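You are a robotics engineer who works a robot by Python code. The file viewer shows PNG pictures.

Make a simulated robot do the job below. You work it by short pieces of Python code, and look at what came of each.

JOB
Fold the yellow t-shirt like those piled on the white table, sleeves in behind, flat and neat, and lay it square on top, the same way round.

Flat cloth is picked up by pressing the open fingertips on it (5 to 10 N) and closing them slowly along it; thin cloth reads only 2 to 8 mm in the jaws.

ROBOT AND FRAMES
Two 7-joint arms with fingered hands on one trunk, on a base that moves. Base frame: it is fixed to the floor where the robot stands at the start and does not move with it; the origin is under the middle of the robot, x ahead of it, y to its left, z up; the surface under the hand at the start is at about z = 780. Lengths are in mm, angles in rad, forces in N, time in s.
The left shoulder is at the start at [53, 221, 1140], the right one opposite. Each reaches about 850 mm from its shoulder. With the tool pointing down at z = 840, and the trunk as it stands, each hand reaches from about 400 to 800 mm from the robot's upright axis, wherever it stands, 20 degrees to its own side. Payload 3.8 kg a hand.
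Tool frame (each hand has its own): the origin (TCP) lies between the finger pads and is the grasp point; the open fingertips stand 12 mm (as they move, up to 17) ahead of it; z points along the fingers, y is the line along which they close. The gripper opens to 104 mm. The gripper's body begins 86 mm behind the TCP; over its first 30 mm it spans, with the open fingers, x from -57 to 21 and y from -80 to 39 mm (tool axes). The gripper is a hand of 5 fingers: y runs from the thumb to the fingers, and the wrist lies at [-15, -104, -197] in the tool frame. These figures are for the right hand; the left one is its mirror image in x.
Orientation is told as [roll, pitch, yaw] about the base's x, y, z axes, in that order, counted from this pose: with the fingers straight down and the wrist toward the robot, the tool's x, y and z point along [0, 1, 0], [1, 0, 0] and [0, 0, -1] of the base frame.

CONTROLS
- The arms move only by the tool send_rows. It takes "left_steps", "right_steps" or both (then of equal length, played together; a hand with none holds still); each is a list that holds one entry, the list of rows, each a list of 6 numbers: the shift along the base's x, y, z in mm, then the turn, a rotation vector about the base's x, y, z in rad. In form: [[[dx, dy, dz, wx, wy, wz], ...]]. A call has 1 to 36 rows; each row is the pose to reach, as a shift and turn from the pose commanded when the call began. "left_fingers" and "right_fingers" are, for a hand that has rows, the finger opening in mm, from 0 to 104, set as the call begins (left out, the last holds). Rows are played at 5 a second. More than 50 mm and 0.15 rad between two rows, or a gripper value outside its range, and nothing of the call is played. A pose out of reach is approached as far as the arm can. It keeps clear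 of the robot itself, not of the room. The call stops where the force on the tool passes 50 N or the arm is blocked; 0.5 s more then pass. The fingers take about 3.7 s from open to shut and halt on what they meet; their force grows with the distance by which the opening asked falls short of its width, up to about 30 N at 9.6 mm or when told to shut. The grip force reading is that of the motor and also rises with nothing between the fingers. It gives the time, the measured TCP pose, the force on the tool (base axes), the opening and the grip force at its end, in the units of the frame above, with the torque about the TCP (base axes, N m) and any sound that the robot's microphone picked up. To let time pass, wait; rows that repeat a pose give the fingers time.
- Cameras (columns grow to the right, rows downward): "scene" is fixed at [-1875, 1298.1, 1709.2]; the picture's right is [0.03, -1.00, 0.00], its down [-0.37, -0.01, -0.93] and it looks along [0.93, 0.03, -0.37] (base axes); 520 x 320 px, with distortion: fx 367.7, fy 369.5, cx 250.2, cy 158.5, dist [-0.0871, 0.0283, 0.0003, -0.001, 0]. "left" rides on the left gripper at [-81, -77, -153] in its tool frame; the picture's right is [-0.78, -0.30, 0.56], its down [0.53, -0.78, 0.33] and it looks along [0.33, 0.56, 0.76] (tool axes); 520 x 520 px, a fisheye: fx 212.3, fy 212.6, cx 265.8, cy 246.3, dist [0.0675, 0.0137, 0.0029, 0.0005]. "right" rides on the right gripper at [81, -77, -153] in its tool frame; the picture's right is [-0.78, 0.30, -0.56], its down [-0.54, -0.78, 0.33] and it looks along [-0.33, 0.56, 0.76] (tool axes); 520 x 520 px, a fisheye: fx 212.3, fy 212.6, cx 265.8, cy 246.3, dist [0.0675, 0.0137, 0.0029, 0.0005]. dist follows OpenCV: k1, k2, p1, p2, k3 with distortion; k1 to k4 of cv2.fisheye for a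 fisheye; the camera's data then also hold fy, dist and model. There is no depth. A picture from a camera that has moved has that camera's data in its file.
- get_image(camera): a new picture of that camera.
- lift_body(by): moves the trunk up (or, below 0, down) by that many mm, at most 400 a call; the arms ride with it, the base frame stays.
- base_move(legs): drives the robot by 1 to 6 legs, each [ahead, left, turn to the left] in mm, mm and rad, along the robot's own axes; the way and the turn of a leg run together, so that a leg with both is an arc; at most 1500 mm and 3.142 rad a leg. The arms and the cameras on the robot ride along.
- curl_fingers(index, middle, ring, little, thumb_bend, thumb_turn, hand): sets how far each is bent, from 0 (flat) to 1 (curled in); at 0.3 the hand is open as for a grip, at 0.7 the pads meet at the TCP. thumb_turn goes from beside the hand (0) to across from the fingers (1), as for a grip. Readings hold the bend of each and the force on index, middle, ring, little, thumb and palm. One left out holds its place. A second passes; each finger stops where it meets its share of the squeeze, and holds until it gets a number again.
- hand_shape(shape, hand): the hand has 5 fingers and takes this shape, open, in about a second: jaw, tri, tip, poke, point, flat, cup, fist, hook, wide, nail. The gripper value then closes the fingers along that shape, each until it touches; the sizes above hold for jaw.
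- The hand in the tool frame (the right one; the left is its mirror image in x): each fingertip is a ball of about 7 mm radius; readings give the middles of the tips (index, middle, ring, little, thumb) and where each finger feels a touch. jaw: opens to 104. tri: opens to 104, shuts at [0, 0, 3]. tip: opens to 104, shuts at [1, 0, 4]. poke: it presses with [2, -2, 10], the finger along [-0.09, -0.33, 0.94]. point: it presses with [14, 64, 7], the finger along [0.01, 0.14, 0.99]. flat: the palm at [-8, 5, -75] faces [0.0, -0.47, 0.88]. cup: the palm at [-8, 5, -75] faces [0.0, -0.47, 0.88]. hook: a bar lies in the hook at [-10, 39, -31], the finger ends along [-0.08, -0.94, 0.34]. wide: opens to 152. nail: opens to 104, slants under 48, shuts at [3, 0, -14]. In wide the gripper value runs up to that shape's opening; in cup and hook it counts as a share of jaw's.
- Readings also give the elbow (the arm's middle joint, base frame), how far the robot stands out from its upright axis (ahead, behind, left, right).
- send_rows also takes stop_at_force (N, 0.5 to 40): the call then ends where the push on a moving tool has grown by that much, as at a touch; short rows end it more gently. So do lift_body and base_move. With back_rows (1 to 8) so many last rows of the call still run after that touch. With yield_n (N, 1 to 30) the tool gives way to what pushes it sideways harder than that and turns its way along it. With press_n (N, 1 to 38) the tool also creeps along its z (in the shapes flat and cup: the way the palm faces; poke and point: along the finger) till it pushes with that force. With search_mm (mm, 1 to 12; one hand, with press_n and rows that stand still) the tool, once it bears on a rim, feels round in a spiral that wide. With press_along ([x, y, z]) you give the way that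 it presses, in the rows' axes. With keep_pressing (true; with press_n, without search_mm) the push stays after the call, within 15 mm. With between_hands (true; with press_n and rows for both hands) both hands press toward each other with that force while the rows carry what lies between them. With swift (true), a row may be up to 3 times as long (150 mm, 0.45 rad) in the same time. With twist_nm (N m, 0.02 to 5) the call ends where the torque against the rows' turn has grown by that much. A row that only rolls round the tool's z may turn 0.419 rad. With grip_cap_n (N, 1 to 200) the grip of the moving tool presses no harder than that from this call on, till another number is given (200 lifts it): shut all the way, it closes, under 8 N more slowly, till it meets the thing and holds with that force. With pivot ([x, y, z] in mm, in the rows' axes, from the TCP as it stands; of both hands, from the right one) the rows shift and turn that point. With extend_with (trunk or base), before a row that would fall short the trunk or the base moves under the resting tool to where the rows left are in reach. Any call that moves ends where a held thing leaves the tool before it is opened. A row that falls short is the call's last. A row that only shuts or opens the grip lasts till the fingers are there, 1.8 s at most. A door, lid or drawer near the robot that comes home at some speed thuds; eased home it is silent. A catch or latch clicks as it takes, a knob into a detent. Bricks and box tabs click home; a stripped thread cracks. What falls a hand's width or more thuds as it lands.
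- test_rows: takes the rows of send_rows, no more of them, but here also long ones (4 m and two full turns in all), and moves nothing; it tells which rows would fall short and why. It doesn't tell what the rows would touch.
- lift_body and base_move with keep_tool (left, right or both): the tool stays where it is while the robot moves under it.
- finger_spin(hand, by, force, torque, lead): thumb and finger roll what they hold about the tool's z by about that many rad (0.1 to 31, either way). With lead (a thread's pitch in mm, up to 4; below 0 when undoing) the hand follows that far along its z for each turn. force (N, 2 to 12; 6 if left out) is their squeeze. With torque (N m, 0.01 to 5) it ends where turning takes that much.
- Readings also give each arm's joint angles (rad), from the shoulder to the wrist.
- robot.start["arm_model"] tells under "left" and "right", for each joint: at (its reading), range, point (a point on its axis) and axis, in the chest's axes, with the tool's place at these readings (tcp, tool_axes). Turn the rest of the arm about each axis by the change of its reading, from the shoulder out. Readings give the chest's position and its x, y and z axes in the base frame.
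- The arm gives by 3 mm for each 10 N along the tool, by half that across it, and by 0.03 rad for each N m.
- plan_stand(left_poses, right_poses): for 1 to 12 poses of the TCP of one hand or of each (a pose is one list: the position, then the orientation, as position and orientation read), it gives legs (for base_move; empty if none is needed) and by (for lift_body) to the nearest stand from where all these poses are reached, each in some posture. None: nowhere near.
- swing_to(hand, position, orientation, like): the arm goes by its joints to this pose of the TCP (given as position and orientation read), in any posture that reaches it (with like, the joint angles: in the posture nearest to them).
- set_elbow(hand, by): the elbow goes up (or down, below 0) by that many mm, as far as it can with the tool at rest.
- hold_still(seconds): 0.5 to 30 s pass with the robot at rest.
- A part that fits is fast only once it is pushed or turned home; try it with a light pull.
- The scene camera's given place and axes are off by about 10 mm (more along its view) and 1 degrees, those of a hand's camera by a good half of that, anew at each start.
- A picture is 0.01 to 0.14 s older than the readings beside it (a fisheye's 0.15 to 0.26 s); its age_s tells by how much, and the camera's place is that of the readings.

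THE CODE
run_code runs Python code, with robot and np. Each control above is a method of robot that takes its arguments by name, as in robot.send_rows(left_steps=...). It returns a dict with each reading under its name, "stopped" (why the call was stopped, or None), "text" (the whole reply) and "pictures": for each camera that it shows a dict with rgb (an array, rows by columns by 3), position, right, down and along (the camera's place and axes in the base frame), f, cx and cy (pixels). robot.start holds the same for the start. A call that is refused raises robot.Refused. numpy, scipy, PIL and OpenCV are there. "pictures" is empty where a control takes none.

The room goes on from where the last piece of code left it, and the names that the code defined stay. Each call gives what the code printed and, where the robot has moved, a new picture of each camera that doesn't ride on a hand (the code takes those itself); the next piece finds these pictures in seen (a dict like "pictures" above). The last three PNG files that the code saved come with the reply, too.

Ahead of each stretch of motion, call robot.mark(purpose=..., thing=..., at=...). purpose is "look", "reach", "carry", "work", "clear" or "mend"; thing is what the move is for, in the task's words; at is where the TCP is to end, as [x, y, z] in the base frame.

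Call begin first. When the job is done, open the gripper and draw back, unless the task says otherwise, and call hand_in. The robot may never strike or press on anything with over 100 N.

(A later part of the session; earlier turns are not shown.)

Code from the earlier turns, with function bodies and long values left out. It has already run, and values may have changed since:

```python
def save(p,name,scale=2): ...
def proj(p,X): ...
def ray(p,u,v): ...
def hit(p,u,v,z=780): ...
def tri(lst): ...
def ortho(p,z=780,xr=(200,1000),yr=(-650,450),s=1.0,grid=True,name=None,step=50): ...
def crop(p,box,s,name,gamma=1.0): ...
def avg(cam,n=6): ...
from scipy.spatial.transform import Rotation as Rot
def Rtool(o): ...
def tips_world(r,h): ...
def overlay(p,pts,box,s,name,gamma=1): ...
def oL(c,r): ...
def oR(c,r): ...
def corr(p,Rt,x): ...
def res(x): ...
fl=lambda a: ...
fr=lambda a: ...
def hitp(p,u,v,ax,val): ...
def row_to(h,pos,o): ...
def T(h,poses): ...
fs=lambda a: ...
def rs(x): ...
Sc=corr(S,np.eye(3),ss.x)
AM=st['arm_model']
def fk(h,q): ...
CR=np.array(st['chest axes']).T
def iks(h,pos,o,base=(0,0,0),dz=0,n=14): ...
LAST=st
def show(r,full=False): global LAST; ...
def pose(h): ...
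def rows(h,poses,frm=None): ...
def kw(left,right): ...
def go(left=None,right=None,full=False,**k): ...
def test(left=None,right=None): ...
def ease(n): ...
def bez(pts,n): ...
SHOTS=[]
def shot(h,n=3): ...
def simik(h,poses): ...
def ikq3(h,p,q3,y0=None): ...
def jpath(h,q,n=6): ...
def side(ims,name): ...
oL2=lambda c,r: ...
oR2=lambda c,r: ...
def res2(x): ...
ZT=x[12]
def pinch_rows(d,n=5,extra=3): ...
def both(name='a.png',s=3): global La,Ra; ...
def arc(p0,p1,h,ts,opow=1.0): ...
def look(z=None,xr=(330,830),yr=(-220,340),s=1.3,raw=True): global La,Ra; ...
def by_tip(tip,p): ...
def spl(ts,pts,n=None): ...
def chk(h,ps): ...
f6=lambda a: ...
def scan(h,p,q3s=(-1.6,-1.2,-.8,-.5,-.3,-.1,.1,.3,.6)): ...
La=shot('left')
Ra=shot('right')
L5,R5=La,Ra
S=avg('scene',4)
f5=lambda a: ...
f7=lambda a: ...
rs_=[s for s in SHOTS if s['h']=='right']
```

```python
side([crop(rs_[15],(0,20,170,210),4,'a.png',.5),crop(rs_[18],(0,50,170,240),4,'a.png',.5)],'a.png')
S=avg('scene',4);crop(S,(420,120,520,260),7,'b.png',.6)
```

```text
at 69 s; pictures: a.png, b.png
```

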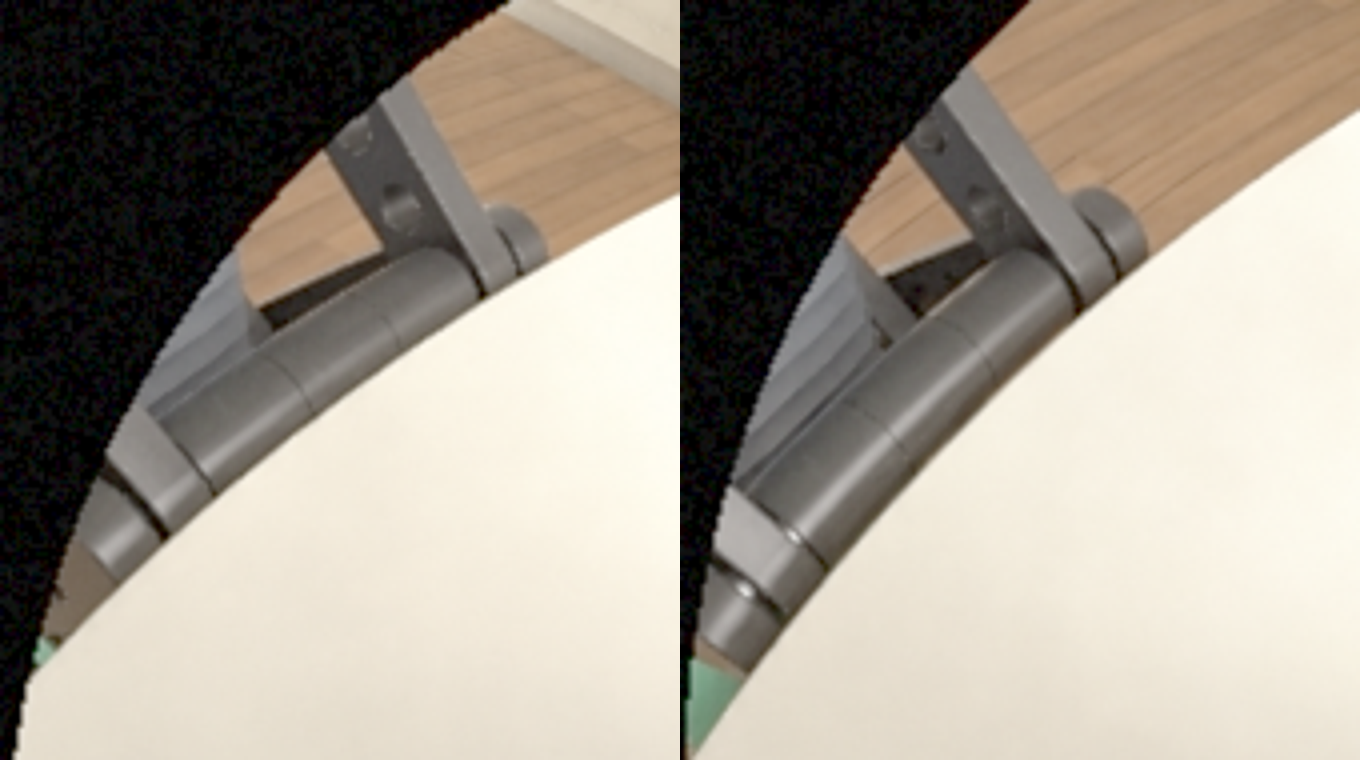

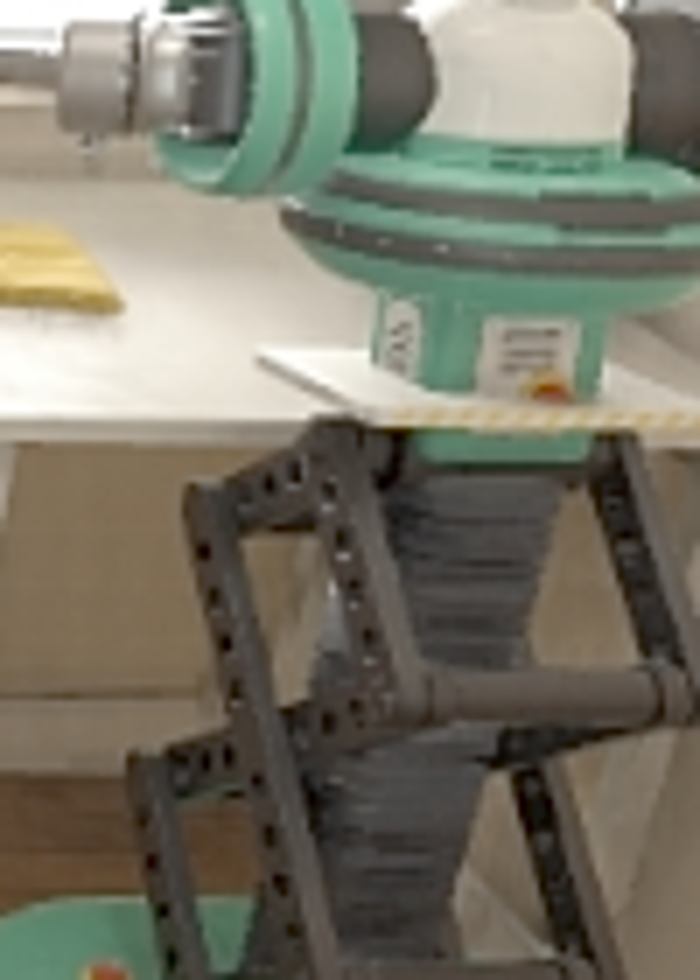

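```python
g1=lambda a:np.array(a)/4+[0,20]-.5;g2=lambda a:(np.array(a)-[680,0])/4+[0,50]-.5
print('hole',tri([(rs_[15],*g1((402,208))),(rs_[18],*g2((988,210)))]))
print('cap',tri([(rs_[15],*g1((520,240))),(rs_[18],*g2((1115,222))),(Sc,420+195/7-.5,120+505/7-.5)]))
print('right cap',tri([(rs_[15],*g1((112,545))),(rs_[18],*g2((735,630)))]))
print('plate',[(hitp(Sc,420+256/7,120+352/7,1,yy).round(),hitp(Sc,420+365/7,120+420/7,1,yy).round()) for yy in(130,160,190)])
def Rrpy(o):return Rot.from_euler('xyz',o).as_matrix()
def pair(c,psi,th,HL,HR):
    Rp=Rrpy([0,th,psi]);out=[]
    for H in(HL,HR):
        out.append(np.r_[np.array(c)+Rp@H[:3],Rot.from_matrix(Rp@Rrpy(H[3:])).as_euler('xyz')])
    return out
HL=np.array([3,69,0,-.12,0,-.25]);HR=np.array([-3,-69,0,.12,0,.38])
def best(h,p,base):
    o=iks(h,p[:3],p[3:],base,0,n=11)
    return [(float(q[2]),float(q[3]),float(q[5]),e.astype(int).tolist()) for q,e in o]
for base in[(0,0,-.4),(0,0,-.6),(-10,-10,-.75)]:
    print(base)
    for c,th in[([532,-365,975],-.45),([532,-235,845],-.45)]:
        l,r_=pair(c,-1.46,th,HL,HR);print(' L',l.round(2),best('left',l,base));print(' R',r_.round(2),best('right',r_,base))
```

```text
hole (array([115.882, 111.111, 752.087]), [0.2, 0.2])
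cap (array([149.278, 154.619, 733.197]), [3.1, 2.4, 5.4])
right cap (array([162.235, -88.655, 734.765]), [1.9, 1.9])
plate [(array([131., 130., 879.]), array([-42., 130., 894.])), (array([ 80., 160., 901.]), array([-89., 160., 915.])), (array([ 28., 190., 922.]), array([-136.,  190.,  936.]))]
(0, 0, -0.4)
 L [ 600.88 -360.06  976.3    -0.     -0.44   -1.74] []
 R [ 463.12 -369.94  973.7    -0.06   -0.42   -1.04] [(-1.6, 1.9, -1.91, [142, -456, 1127]), (-1.3, 1.9, -1.99, [138, -447, 1065]), (-1.0, 1.9, -2.01, [133, -418, 1000]), (-0.7, 1.9, -1.94, [128, -356, 936]), (-0.4, 1.9, -1.69, [125, -239, 895])]
 L [ 600.88 -230.06  846.3    -0.     -0.44   -1.74] [(-1.6, 0.88, -0.84, [418, 166, 1067]), (-1.3, 0.88, -0.91, [410, 166, 1040]), (-1.0, 0.88, -1.0, [398, 158, 1013]), (-0.7, 0.88, -1.12, [384, 143, 990]), (-0.4, 0.88, -1.24, [368, 120, 973]), (-0.1, 0.88, -1.37, [351, 91, 965]), (0.2, 0.88, -1.48, [337, 59, 968]), (0.5, 0.88, -1.56, [327, 29, 981]), (0.8, 0.88, -1.61, [323, 5, 1001])]
 R [ 463.12 -239.94  843.7    -0.06   -0.42   -1.04] [(-1.0, 1.68, -1.92, [119, -284, 898]), (-0.7, 1.68, -1.66, [78, -190, 872])]
(0, 0, -0.6)
 L [ 600.88 -360.06  976.3    -0.     -0.44   -1.74] [(-1.6, 0.88, -0.8, [452, 79, 1129]), (-1.3, 0.88, -0.88, [449, 77, 1101]), (-1.0, 0.88, -0.98, [442, 69, 1074]), (-0.7, 0.88, -1.1, [430, 54, 1050]), (-0.4, 0.88, -1.22, [413, 32, 1031]), (-0.1, 0.88, -1.34, [393, 5, 1022]), (0.2, 0.88, -1.45, [373, -23, 1024]), (0.5, 0.88, -1.52, [356, -49, 1037]), (0.8, 0.88, -1.56, [342, -69, 1058])]
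 R [ 463.12 -369.94  973.7    -0.06   -0.42   -1.04] [(-1.6, 1.7, -1.81, [117, -429, 1126]), (-1.3, 1.7, -1.89, [113, -416, 1055]), (-1.0, 1.7, -1.89, [109, -374, 986]), (-0.7, 1.7, -1.77, [107, -295, 930])]
 L [ 600.88 -230.06  846.3    -0.     -0.44   -1.74] [(-1.6, 1.21, 0.7, [452, 192, 1077]), (-1.3, 1.21, -0.77, [444, 195, 1047]), (-1.0, 1.21, -0.87, [432, 191, 1016]), (-0.7, 1.21, -0.99, [415, 179, 983]), (-0.4, 1.21, -1.15, [394, 154, 952]), (-0.1, 1.21, -1.33, [369, 115, 929]), (0.2, 1.21, -1.52, [345, 65, 922]), (0.5, 1.21, -1.66, [327, 14, 935]), (0.8, 1.21, -1.75, [318, -28, 963]), (1.1, 1.21, -1.78, [317, -57, 998])]
 R [ 463.12 -239.94  843.7    -0.06   -0.42   -1.04] [(-1.6, 1.5, -1.93, [153, -335, 1013]), (-1.3, 1.5, -1.9, [121, -301, 946]), (-1.0, 1.5, -1.75, [86, -233, 900])]
(-10, -10, -0.75)
 L [ 600.88 -360.06  976.3    -0.     -0.44   -1.74] [(-1.6, 1.12, -0.74, [472, 92, 1131]), (-1.3, 1.12, -0.82, [469, 91, 1100]), (-1.0, 1.12, -0.92, [462, 83, 1069]), (-0.7, 1.12, -1.05, [451, 68, 1038]), (-0.4, 1.12, -1.2, [433, 43, 1010]), (-0.1, 1.12, -1.37, [408, 8, 991]), (0.2, 1.12, -1.52, [381, -34, 988]), (0.5, 1.12, -1.64, [355, -75, 1003]), (0.8, 1.12, -1.7, [336, -107, 1030]), (1.1, 1.12, -1.71, [325, -128, 1065])]
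 R [ 463.12 -369.94  973.7    -0.06   -0.42   -1.04] [(-1.6, 1.5, -1.73, [97, -402, 1125]), (-1.3, 1.5, -1.8, [94, -386, 1052]), (-1.0, 1.5, -1.78, [91, -338, 986]), (-0.7, 1.5, -1.63, [91, -253, 943])]
 L [ 600.88 -230.06  846.3    -0.     -0.44   -1.74] [(-1.6, 1.35, 0.67, [458, 191, 1089]), (-1.3, 1.35, -0.72, [452, 196, 1065]), (-1.0, 1.35, -0.79, [443, 196, 1039]), (-0.7, 1.35, -0.88, [431, 191, 1008]), (-0.4, 1.35, -1.03, [412, 176, 972]), (-0.1, 1.35, -1.22, [387, 142, 934]), (0.2, 1.35, -1.46, [358, 86, 908]), (0.5, 1.35, -1.67, [333, 19, 909]), (0.8, 1.35, -1.82, [320, -40, 934]), (1.1, 1.35, -1.89, [317, -83, 974]), (1.4, 1.35, -1.89, [322, -110, 1019])]
 R [ 463.12 -239.94  843.7    -0.06   -0.42   -1.04] [(-1.6, 1.29, -1.82, [123, -305, 1011]), (-1.3, 1.29, -1.78, [94, -265, 950]), (-1.0, 1.3, -1.6, [66, -196, 914])]
at 69 s; pictures: none, as the robot has not moved
```

```python
def simseq(h,q,poses,base):
    Rb=Rrpy([0,0,base[2]]);cp=Rb@np.array([16.6,0,1145.2])+[base[0],base[1],0];cr=Rb@CR;out=[];lo,hi=np.array(AM[h]['range']).T
    for p in poses:
        pt=cr.T@(np.array(p[:3])-cp);Rt=cr.T@Rtool(p[3:])
        def f(q):
            a,Rr,_=fk(h,q);return np.r_[(a-pt)/1000,Rot.from_matrix(Rr@Rt.T).as_rotvec()]
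        for it in range(8):
            e=f(q);J=np.array([(f(q+1e-4*np.eye(7)[i])-e)/1e-4 for i in range(7)]).T
            w=np.ones(7)
            dq=-J.T@np.linalg.solve(J@J.T+1e-5*np.eye(6),e)
            bad=((q+dq>hi)|(q+dq<lo))
            if bad.any():
                J[:,bad]=0;dq=-J.T@np.linalg.solve(J@J.T+1e-5*np.eye(6),e)
            q=np.clip(q+dq,lo,hi)
        out.append((q.copy(),(cr@fk(h,q)[2][3]+cp).round(),round(np.linalg.norm(f(q)[:3])*1000,1),round(np.linalg.norm(f(q)[3:]),2)))
    return out
HL=np.array([2,73,1,-.2,0,-.12]);HR=np.array([-2,-73,-1,.25,0,.2])
def pairs(cs):
    o=[pair(c[:3],c[3],c[4],HL,HR) for c in cs];return [a for a,b in o],[b for a,b in o]
B1=(10.7,28.2,0)
def ride(c,b0,b1):
    d=Rrpy([0,0,b1[2]-b0[2]])@(np.array(c[:3])-[b0[0],b0[1],0])+[b1[0],b1[1],0];return np.r_[d,c[3]+b1[2]-b0[2],c[4]]
for B2,q3 in[((-29,18,-.8),-.7),((-29,18,-.7),-.7),((-29,18,-.8),-1.0)]:
    print('=====',B2,q3)
    c0=np.array([590,185,797,0,0]);c1=np.array([600,150,1000,-.15,-.45])
    up=bez([c0,[540,185,900,0,-.2],c1],8);c2=ride(c1,B1,B2);print('after ride',c2)
    c3=np.array([532,-362,975,-1.46,-.45]);c4=np.array([532,-235,845,-1.46,-.45])
    rest=bez([c2,c3+[0,0,25,0,0],c3],6)+bez([c3,c4],4)
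    for h,i in(('left',0),('right',1)):
        P1=pairs([c0]+up)[i];P2=pairs(rest)[i]
        q,cst,e=ikq3(h,P1[0],q3 if h=='right' else -1.25)
        o=simseq(h,q,P1,B1);o2=simseq(h,o[-1][0],P2,B2)
        e1=o[-1][1]-[B1[0],B1[1],0]
        print(h,'cost',round(cst,5),'elbow radius',np.hypot(*e1[:2]).round(),'bearing',np.degrees(np.arctan2(e1[1],e1[0])).round())
        for a in[o[0],o[4],o[-1],o2[0],o2[2],o2[5],o2[7],o2[-1]]:print('   ',a[0].round(2),*a[1:])
```

```text
===== (-29, 18, -0.8) -0.7
after ride [ 468.943 -319.879 1000.      -0.95    -0.45 ]
left cost 0.0 elbow radius 515.0 bearing 69.0
    [ 1.13  1.04 -1.25  1.67  1.05 -0.76  0.67] [ 215.  486. 1051.] 0.0 0.0
    [ 1.17  1.24 -1.17  2.    0.92 -0.75  0.81] [ 176.  516. 1086.] 0.0 0.0
    [ 1.28  1.19 -1.09  1.97  0.97 -0.67  0.68] [ 193.  510. 1095.] 0.0 0.0
    [ 1.33  1.13 -1.13  1.81  1.25 -0.6   0.34] [ 449.  205. 1094.] 0.0 0.0
    [ 1.39  0.88 -1.1   1.31  1.89 -0.74 -0.51] [ 457.  133. 1085.] 0.0 0.0
    [ 1.4   0.69 -1.04  0.98  2.02 -0.92 -0.83] [ 451.   81. 1078.] 0.0 0.0
    [ 1.18  0.87 -0.98  1.16  2.11 -0.86 -0.95] [ 447.  143. 1048.] 0.0 0.0
    [ 0.96  0.99 -0.9   1.22  2.25 -0.83 -1.15] [ 434.  190. 1029.] 0.0 0.0
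right cost 0.0 elbow radius 341.0 bearing -41.0
    [ 0.75  0.01 -0.7   1.42  0.26 -1.2   0.62] [ 251. -176.  912.] 0.0 0.0
    [ 0.72  0.07 -0.73  1.8   0.1  -1.36  0.71] [ 244. -194.  905.] 0.0 0.0
    [ 0.83  0.07 -0.72  1.91 -0.07 -1.43  0.75] [ 269. -195.  927.] 0.0 0.0
    [ 0.86  0.01 -0.75  1.84 -0.18 -1.48  0.83] [   7. -313.  932.] 0.0 0.0
    [ 0.94 -0.15 -0.81  1.59 -0.42 -1.59  1.04] [  49. -287.  953.] 0.0 0.0
    [ 0.97 -0.23 -0.83  1.41 -0.52 -1.62  1.17] [  66. -272.  963.] 0.0 0.0
    [ 0.85 -0.28 -0.98  1.37 -0.61 -1.62  1.32] [  57. -240.  940.] 0.0 0.0
    [ 0.75 -0.35 -1.1   1.23 -0.7  -1.6   1.5 ] [  53. -203.  928.] 0.0 0.0
===== (-29, 18, -0.7) -0.7
after ride [ 500.187 -268.48  1000.      -0.85    -0.45 ]
left cost 0.0 elbow radius 515.0 bearing 69.0
    [ 1.13  1.04 -1.25  1.67  1.05 -0.76  0.67] [ 215.  486. 1051.] 0.0 0.0
    [ 1.17  1.24 -1.17  2.    0.92 -0.75  0.81] [ 176.  516. 1086.] 0.0 0.0
    [ 1.28  1.19 -1.09  1.97  0.97 -0.67  0.68] [ 193.  510. 1095.] 0.0 0.0
    [ 1.34  1.09 -1.13  1.79  1.25 -0.61  0.34] [ 431.  241. 1092.] 0.0 0.0
    [ 1.42  0.73 -1.11  1.22  1.88 -0.77 -0.54] [ 444.  139. 1082.] 0.0 0.0
    [ 1.46  0.48 -1.04  0.78  2.01 -0.97 -0.91] [ 431.   65. 1084.] 0.0 0.0
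    [ 1.26  0.68 -1.    1.01  2.06 -0.91 -0.98] [ 433.  131. 1045.] 0.0 0.0
    [ 1.06  0.8  -0.93  1.1   2.16 -0.89 -1.14] [ 422.  180. 1019.] 0.0 0.0
right cost 0.0 elbow radius 341.0 bearing -41.0
    [ 0.75  0.01 -0.7   1.42  0.26 -1.2   0.62] [ 251. -176.  912.] 0.0 0.0
    [ 0.72  0.07 -0.73  1.8   0.1  -1.36  0.71] [ 244. -194.  905.] 0.0 0.0
    [ 0.83  0.07 -0.72  1.91 -0.07 -1.43  0.75] [ 269. -195.  927.] 0.0 0.0
    [ 0.85  0.04 -0.74  1.86 -0.18 -1.5   0.83] [  34. -312.  930.] 0.0 0.0
    [ 0.91 -0.07 -0.77  1.67 -0.43 -1.64  1.03] [  63. -294.  945.] 0.0 0.0
    [ 0.93 -0.13 -0.78  1.52 -0.53 -1.67  1.15] [  75. -283.  951.] 0.0 0.0
    [ 0.82 -0.18 -0.92  1.47 -0.63 -1.67  1.3 ] [  64. -251.  928.] 0.0 0.0
    [ 0.72 -0.26 -1.05  1.33 -0.72 -1.65  1.48] [  60. -215.  916.] 0.0 0.0
===== (-29, 18, -0.8) -1.0
after ride [ 468.943 -319.879 1000.      -0.95    -0.45 ]
left cost 0.0 elbow radius 515.0 bearing 69.0
    [ 1.13  1.04 -1.25  1.67  1.05 -0.76  0.67] [ 215.  486. 1051.] 0.0 0.0
    [ 1.17  1.24 -1.17  2.    0.92 -0.75  0.81] [ 176.  516. 1086.] 0.0 0.0
    [ 1.28  1.19 -1.09  1.97  0.97 -0.67  0.68] [ 193.  510. 1095.] 0.0 0.0
    [ 1.33  1.13 -1.13  1.81  1.25 -0.6   0.34] [ 449.  205. 1094.] 0.0 0.0
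    [ 1.39  0.88 -1.1   1.31  1.89 -0.74 -0.51] [ 457.  133. 1085.] 0.0 0.0
    [ 1.4   0.69 -1.04  0.98  2.02 -0.92 -0.83] [ 451.   81. 1078.] 0.0 0.0
    [ 1.18  0.87 -0.98  1.16  2.11 -0.86 -0.95] [ 447.  143. 1048.] 0.0 0.0
    [ 0.96  0.99 -0.9   1.22  2.25 -0.83 -1.15] [ 434.  190. 1029.] 0.0 0.0
right cost 0.0 elbow radius 408.0 bearing -44.0
    [ 0.95  0.18 -1.    1.42  0.46 -1.12  0.86] [ 287. -221.  948.] 0.0 0.0
    [ 0.96  0.28 -0.99  1.8   0.29 -1.31  1.  ] [ 287. -249.  954.] 0.0 0.0
    [ 1.08  0.29 -0.96  1.91  0.13 -1.42  1.04] [ 306. -253.  981.] 0.0 0.0
    [ 1.1   0.22 -0.99  1.84  0.04 -1.5   1.11] [  -5. -379.  984.] 0.0 0.0
    [ 1.16  0.02 -1.04  1.59 -0.14 -1.66  1.28] [  44. -345.  997.] 0.0 0.0
    [ 1.18 -0.08 -1.07  1.41 -0.21 -1.7   1.38] [  64. -324. 1002.] 0.0 0.0
    [ 1.07 -0.16 -1.2   1.37 -0.3  -1.72  1.52] [  66. -290.  975.] 0.0 0.0
    [ 0.96 -0.28 -1.33  1.23 -0.38 -1.7   1.66] [  70. -247.  957.] 0.0 0.0
at 69 s; pictures: none, as the robot has not moved
```

```python
gl=np.array([603,258,800,-.2,0,-.12]);gr=np.array([600,112,798,.25,0,.2])
hv=gr+[0,-8,72,0,0,0]
q,c,e=ikq3('right',hv,-.62);print(q,c,e);jpath('right',q,5)
robot.mark(purpose='reach',thing='folded yellow t-shirt, far edge',at=list(hv[:3]))
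r=show(robot.swing_to(hand='right',position=[float(v) for v in hv[:3]],orientation=[float(v) for v in hv[3:]],like=[float(v) for v in q]))
pl=bez([pose('left'),gl+[0,5,100,0,0,-.1],gl+[0,4,50,0,0,0]],8);pr=bez([pose('right'),gr+[0,-4,50,0,0,0]],8)
chk('left',pl);test(pl+[gl-[0,0,6,0,0,0]],pr+[gr-[0,0,6,0,0,0]])
```

```text
[ 0.846 -0.026 -0.62   1.474  0.286 -1.371  0.579] 1.5484140412573756e-22 [ 273. -169.  931.]
  tcp [497. 102. 927.] elbow [ 338. -299. 1099.] wrist [ 439.   13. 1124.]
  tcp [526. 136. 944.] elbow [ 338. -266. 1054.] wrist [ 449.   35. 1128.]
  tcp [558. 147. 949.] elbow [ 327. -233. 1009.] wrist [ 467.   42. 1124.]
  tcp [587. 135. 927.] elbow [ 305. -201.  967.] wrist [ 489.   37. 1102.]
  tcp [600. 104. 870.] elbow [ 273. -169.  931.] wrist [ 510.   21. 1057.]
t 70.3 stopped None base [10.7, 28.2, -0.001] out [660.0, 390.0, 530.0, 320.0] chest [27.3, 26.9, 1145.7] [0.9889, 0.0017, -0.1485]
left [594.2, 250.4, 942.1] [0.0, 0.004, -0.852] F [-0.6, -0.2, 0.0] w 45.8 gf 0.0 ff [0.1, 0.1, 0.1, 0.0, 0.0, 0.0] 
    q [1.496, 1.014, -1.274, 1.58, 1.665, -1.068, -0.354] elbow [242.1, 481.1, 1108.9]
right [599.8, 104.2, 869.6] [0.255, 0.0, 0.2] F [-0.4, -0.5, 0.7] w 43.8 gf 0.0 ff [0.0, 0.0, 0.0, 0.0, 0.0, 0.0] 
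    q [0.983, 0.131, -0.836, 1.475, 0.475, -1.299, 0.759] elbow [297.0, -210.0, 958.1]
left max step [14.887  0.146]
every row is in reach
at 70 s; pictures: scene
```

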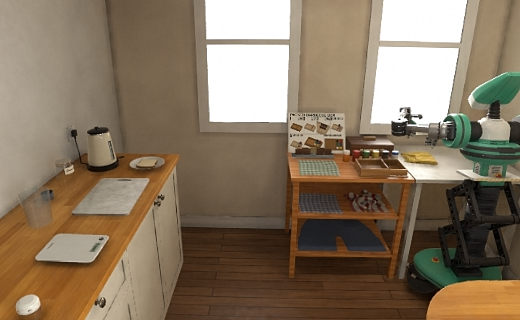

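```python
robot.mark(purpose='reach',thing='folded yellow t-shirt, far edge',at=list(gl[:3]))
r=go(pl,pr,left_fingers=36,right_fingers=36)
look(z=ZT+18,xr=(400,720),yr=(20,360),s=2)
```

```text
t 72.4 stopped None base [10.7, 28.2, -0.001] out [660.0, 390.0, 530.0, 320.0] chest [27.9, 26.8, 1144.6] [0.9887, 0.0018, -0.1499]
left [603.6, 262.0, 850.0] [-0.196, 0.0, -0.115] F [-0.1, -0.1, 0.4] w 37.4 gf 0.1 ff [0.0, 0.0, 0.1, 0.0, 0.0, 0.0] 
    q [1.368, 1.07, -1.403, 1.691, 1.173, -0.805, 0.663] elbow [223.0, 491.2, 1086.0]
right [600.2, 108.0, 848.3] [0.244, 0.0, 0.201] F [-0.4, -0.5, 0.4] w 34.8 gf 0.2 ff [0.0, 0.0, 0.0, 0.0, 0.1, 0.0] 
    q [0.963, 0.12, -0.855, 1.443, 0.449, -1.258, 0.759] elbow [293.1, -207.1, 952.0]
at 72 s; pictures: scene, a.png, b.png, c.png
```

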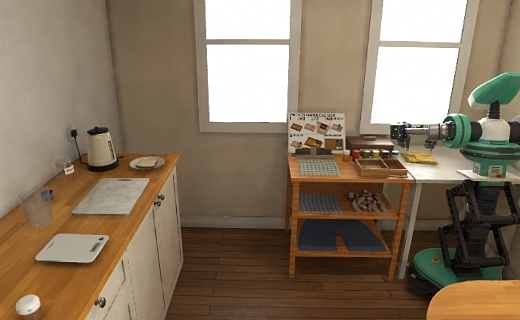

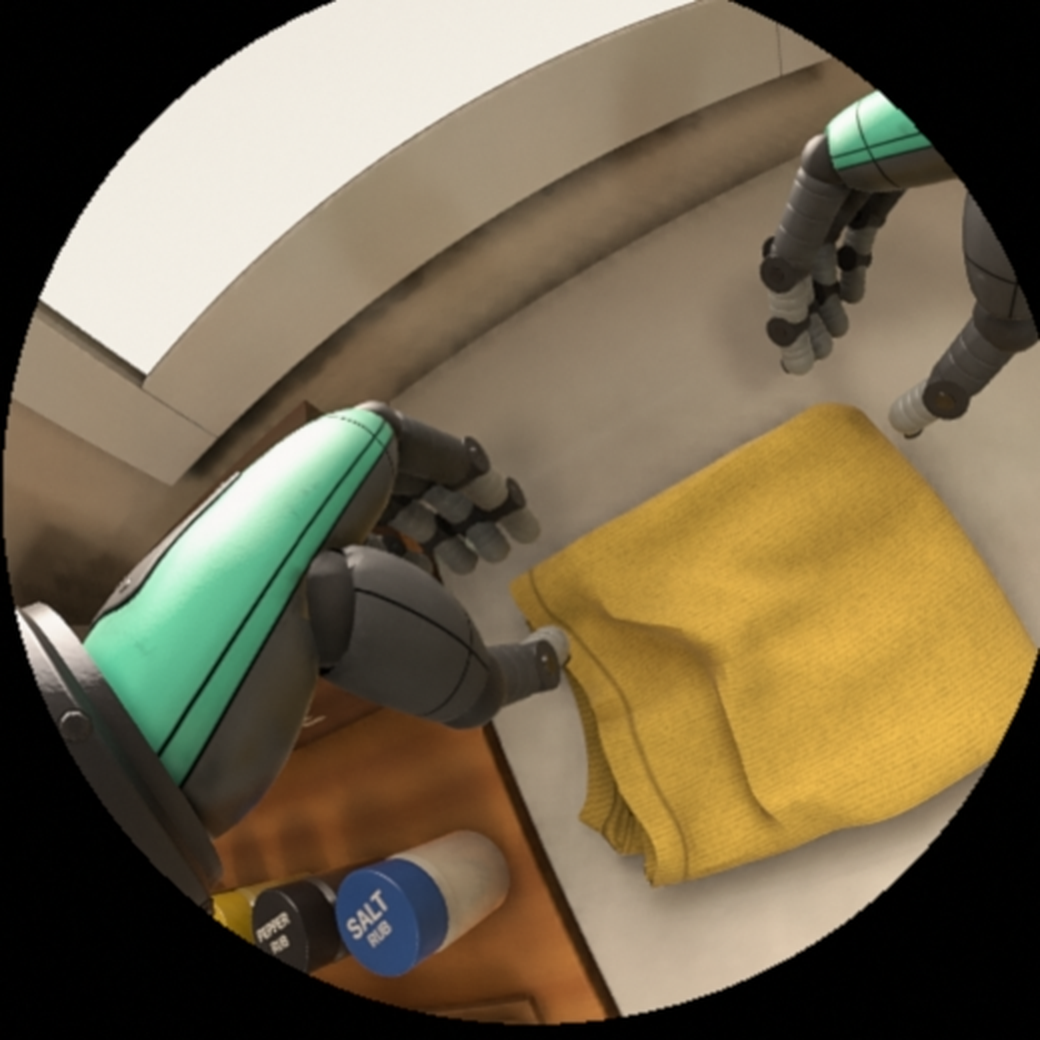

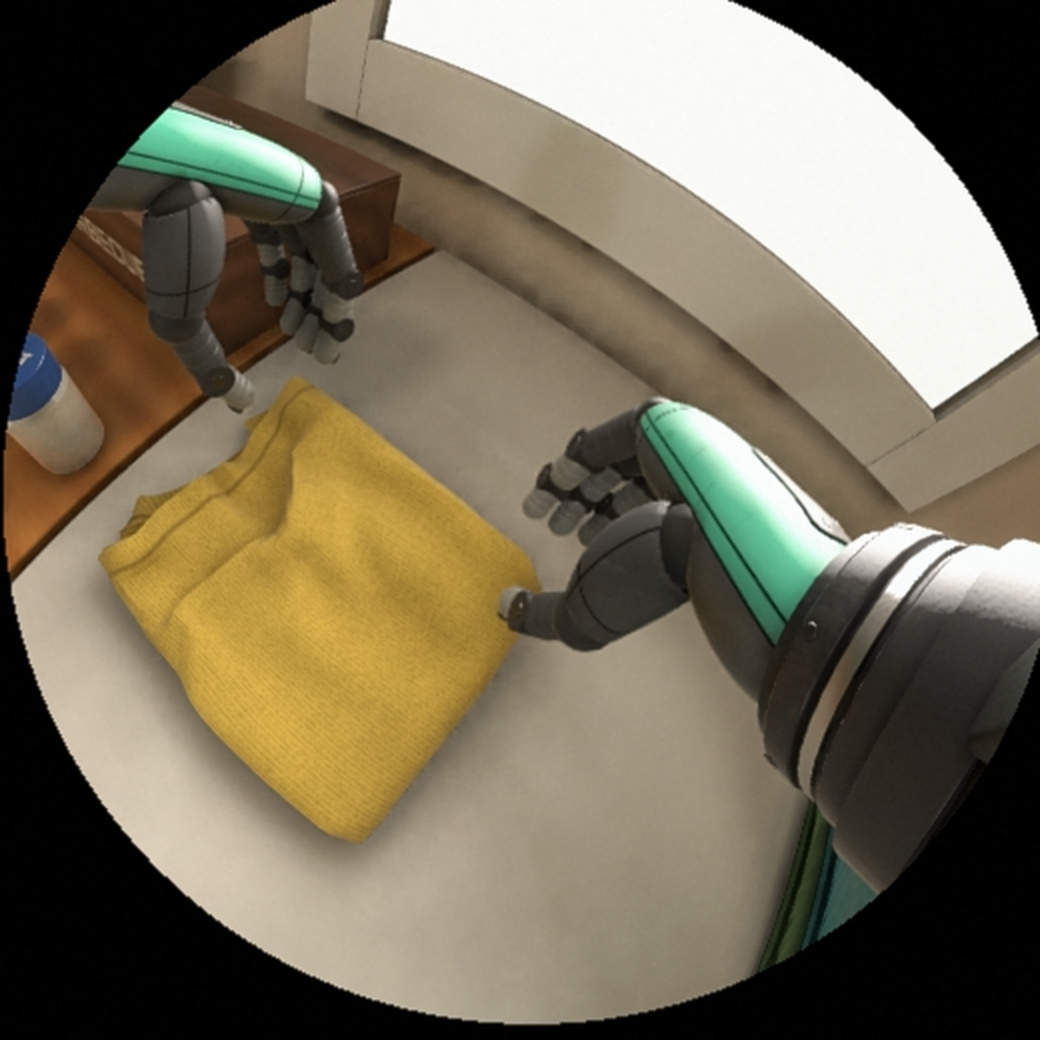

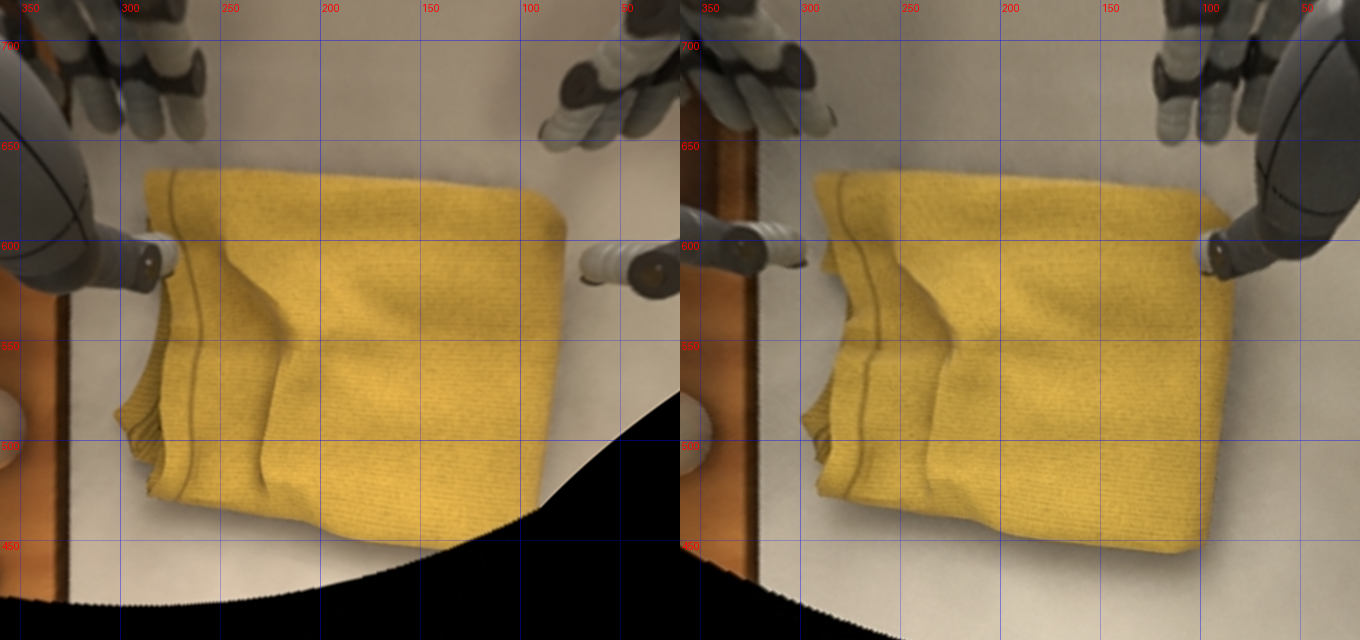

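```python
gl=np.array([601,257,805,-.2,0,-.12]);gr=np.array([599,113,802,.25,0,.2])
r=go(bez([pose('left'),gl],5),bez([pose('right'),gr],5))
z=[[[0.]*6]*5]
r=show(robot.send_rows(left_steps=z,right_steps=z,press_n=9))
La=shot('left');Ra=shot('right');save(La,'a.png');save(Ra,'b.png')
print(tips_world(LAST,'left'),tips_world(LAST,'right'))
```

```text
t 73.8 stopped None base [10.7, 28.2, -0.001] out [650.0, 390.0, 530.0, 320.0] chest [27.8, 26.8, 1144.6] [0.9887, 0.0017, -0.1498]
left [600.3, 257.1, 805.4] [-0.196, 0.0, -0.115] F [-0.1, 0.2, 0.2] w 37.4 gf 0.1 ff [0.1, 0.0, 0.0, 0.0, 0.1, 0.0] 
    q [1.29, 1.037, -1.424, 1.651, 1.096, -0.723, 0.698] elbow [226.1, 485.0, 1070.0]
right [599.5, 112.9, 801.7] [0.253, 0.0, 0.202] F [-0.1, -0.4, 0.9] w 34.8 gf 0.1 ff [0.0, 0.0, 0.0, 0.1, 0.0, 0.1] 
    q [0.906, 0.108, -0.88, 1.372, 0.412, -1.147, 0.754] elbow [282.0, -202.9, 939.2]
t 75.3 stopped None base [10.7, 28.2, -0.001] out [650.0, 390.0, 520.0, 320.0] chest [26.1, 26.3, 1144.7] [0.989, 0.0019, -0.1481]
left [601.2, 255.2, 796.7] [-0.194, -0.012, -0.115] F [0.3, 1.8, 8.1] w 35.7 gf 0.0 ff [0.0, 0.0, 0.0, 0.1, 0.0, 0.0] 
    q [1.269, 1.023, -1.426, 1.637, 1.065, -0.698, 0.714] elbow [226.9, 481.9, 1065.8]
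right [598.1, 114.7, 795.3] [0.253, 0.002, 0.202] F [0.3, -2.2, 7.6] w 36.1 gf 0.1 ff [0.1, 0.1, 0.1, 0.0, 0.0, 0.0] 
    q [0.899, 0.101, -0.883, 1.354, 0.405, -1.131, 0.752] elbow [280.1, -200.0, 937.0]
[[625.768 245.326 793.59 ]
 [625.803 262.687 790.075]
 [629.61  278.41  791.938]
 [634.339 295.935 801.387]
 [575.247 257.693 793.836]] [[621.499 126.023 792.875]
 [624.089 109.848 789.059]
 [629.095  93.87  788.364]
 [634.236  77.326 796.711]
 [573.631 110.038 792.03 ]]
at 75 s; pictures: scene, a.png, b.png
```

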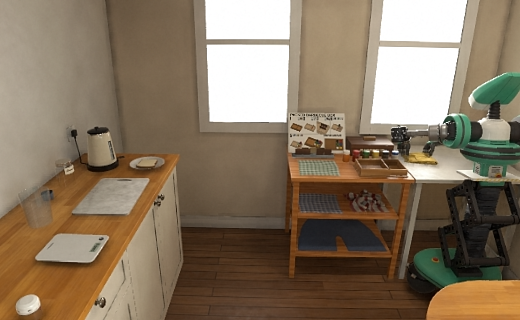

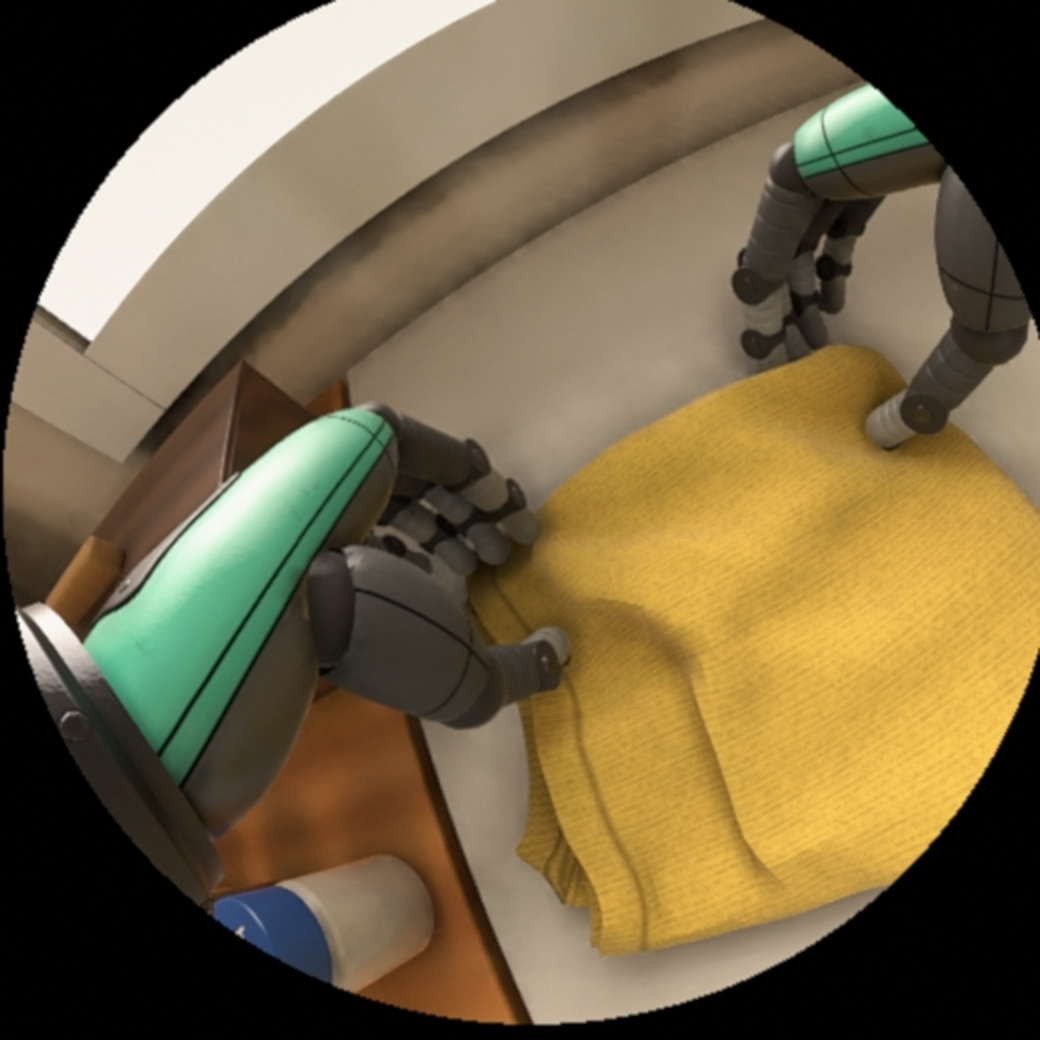

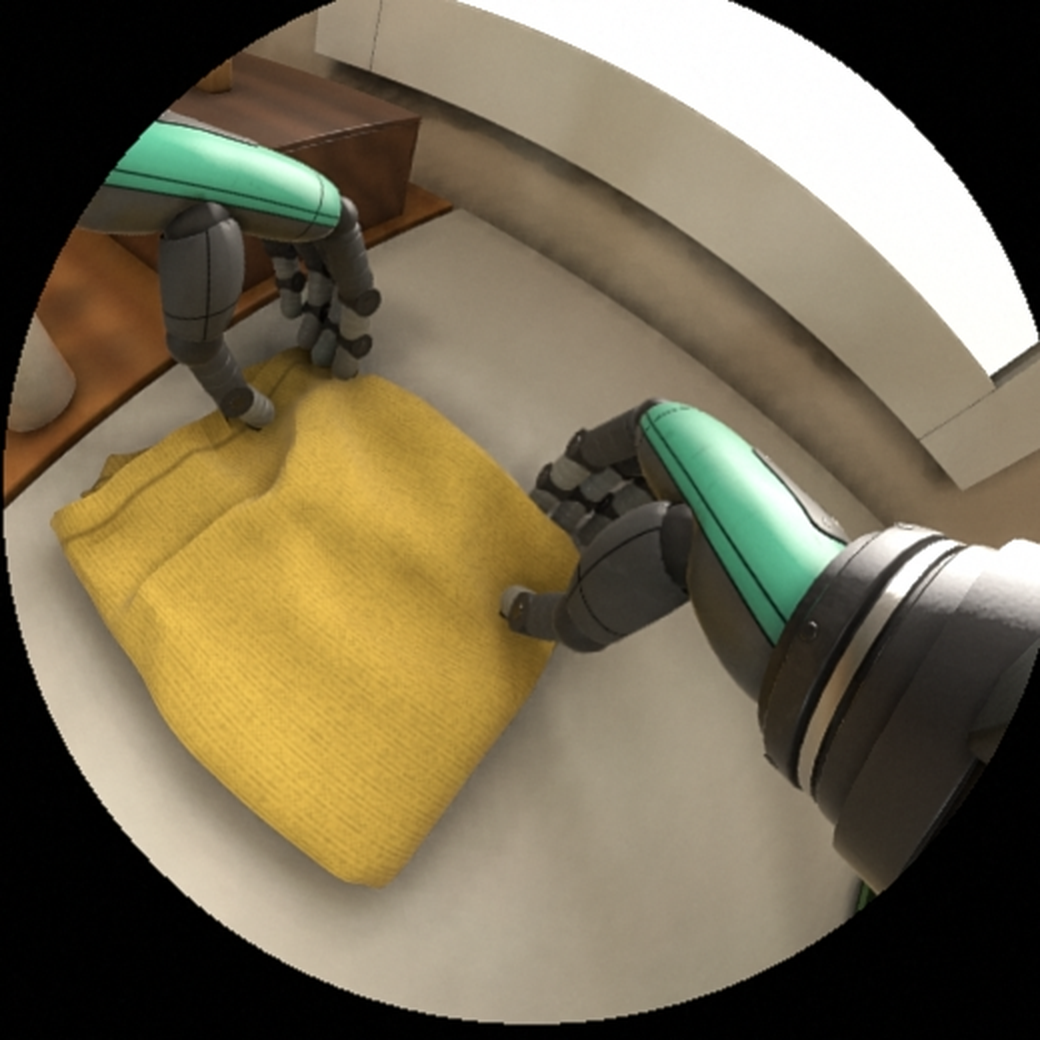

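```python
robot.mark(purpose='work',thing='folded yellow t-shirt, pinch far edge',at=[589,256,797])
r=show(robot.send_rows(left_steps=pinch_rows([-12,.5],6,3),right_steps=pinch_rows([-12,-1],6,3),press_n=9,left_fingers=0,right_fingers=0))
both('c.png')
print(r['left_fingertips'],r['right_fingertips'])
if r['stopped'] is None:
    cl,cr_=pose('left'),pose('right');C0=np.r_[(cl[:3]+cr_[:3])/2,0,0]
    HL=np.r_[cl[:3]-C0[:3],-.2,0,-.12];HR=np.r_[cr_[:3]-C0[:3],.25,0,.2]
    C1=np.array([600,150,1000,-.15,-.45])
    UP=bez([C0,C0+[-45,0,95,0,-.2],[555,175,970,-.03,-.42],C1],14)
    print(np.array(UP))
    ul,ur=pairs(UP);test(ul,ur)
    robot.mark(purpose='carry',thing='folded yellow t-shirt',at=list(ul[-1][:3]))
    r=go(ul[:5],ur[:5])
    La=shot('left');Ra=shot('right');save(La,'a.png');save(Ra,'b.png')
```

```text
t 77.6 stopped None base [10.7, 28.2, -0.001] out [630.0, 390.0, 530.0, 320.0] chest [26.1, 26.1, 1144.6] [0.9889, 0.002, -0.1483]
left [589.9, 253.5, 796.0] [-0.196, -0.01, -0.117] F [1.0, 0.2, 9.3] w 0.0 gf 30.4 ff [0.0, 0.1, 0.0, 0.0, 0.2, 0.0] 
    q [1.257, 1.052, -1.422, 1.686, 1.042, -0.7, 0.742] elbow [219.9, 487.0, 1066.9]
right [586.7, 114.6, 796.2] [0.255, -0.004, 0.204] F [0.9, -0.1, 8.8] w 0.0 gf 29.9 ff [0.1, 0.0, 0.0, 0.0, 0.0, 0.1] 
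    q [0.871, 0.12, -0.888, 1.414, 0.389, -1.148, 0.775] elbow [275.1, -205.9, 931.9]
[[-6.9, 5.1, 5.1], [10.5, 5.1, 3.1], [28.5, 0.8, 0.8], [42.9, 2.0, -12.3], [-1.2, -12.0, 2.5]] [[6.3, 2.0, 2.6], [-13.8, 4.2, 5.1], [-28.0, 0.3, 0.8], [-42.8, 1.9, -12.1], [-0.2, -10.9, 2.8]]
[[ 582.93   184.002  807.977   -0.      -0.025]
 [ 576.868  183.793  823.037   -0.001   -0.058]
 [ 570.82   183.311  840.779   -0.003   -0.098]
 [ 565.549  182.433  860.491   -0.006   -0.143]
 [ 561.748  181.042  881.304   -0.011   -0.191]
 [ 559.941  179.045  902.262   -0.019   -0.241]
 [ 560.4    176.4    922.425   -0.03    -0.289]
 [ 563.112  173.129  940.961   -0.044   -0.332]
 [ 567.79   169.331  957.235   -0.06    -0.37 ]
 [ 573.929  165.178  970.869   -0.079   -0.399]
 [ 580.883  160.905  981.752   -0.099   -0.421]
 [ 587.96   156.777  990.015   -0.118   -0.436]
 [ 594.51   153.065  995.965   -0.135   -0.445]
 [ 600.     150.    1000.      -0.15    -0.45 ]]
every row is in reach
t 79.4 stopped None base [10.7, 28.2, -0.001] out [600.0, 390.0, 560.0, 320.0] chest [27.7, 26.8, 1144.8] [0.9887, 0.0017, -0.1497]
left [562.1, 251.8, 876.2] [-0.178, -0.176, -0.14] F [0.0, -0.3, -0.2] w 0.0 gf 30.1 ff [0.0, 0.0, 0.1, 0.0, 0.1, 0.0] 
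    q [1.262, 1.258, -1.332, 2.002, 0.89, -0.707, 0.887] elbow [174.0, 517.0, 1092.9]
right [558.6, 111.4, 875.4] [0.206, -0.183, 0.19] F [0.1, 0.5, -0.3] w 0.0 gf 29.7 ff [0.0, 0.1, 0.0, 0.0, 0.1, 0.0] 
    q [0.841, 0.192, -0.899, 1.761, 0.216, -1.3, 0.878] elbow [266.9, -227.0, 926.1]
at 80 s; pictures: scene, c.png, a.png, b.png
```

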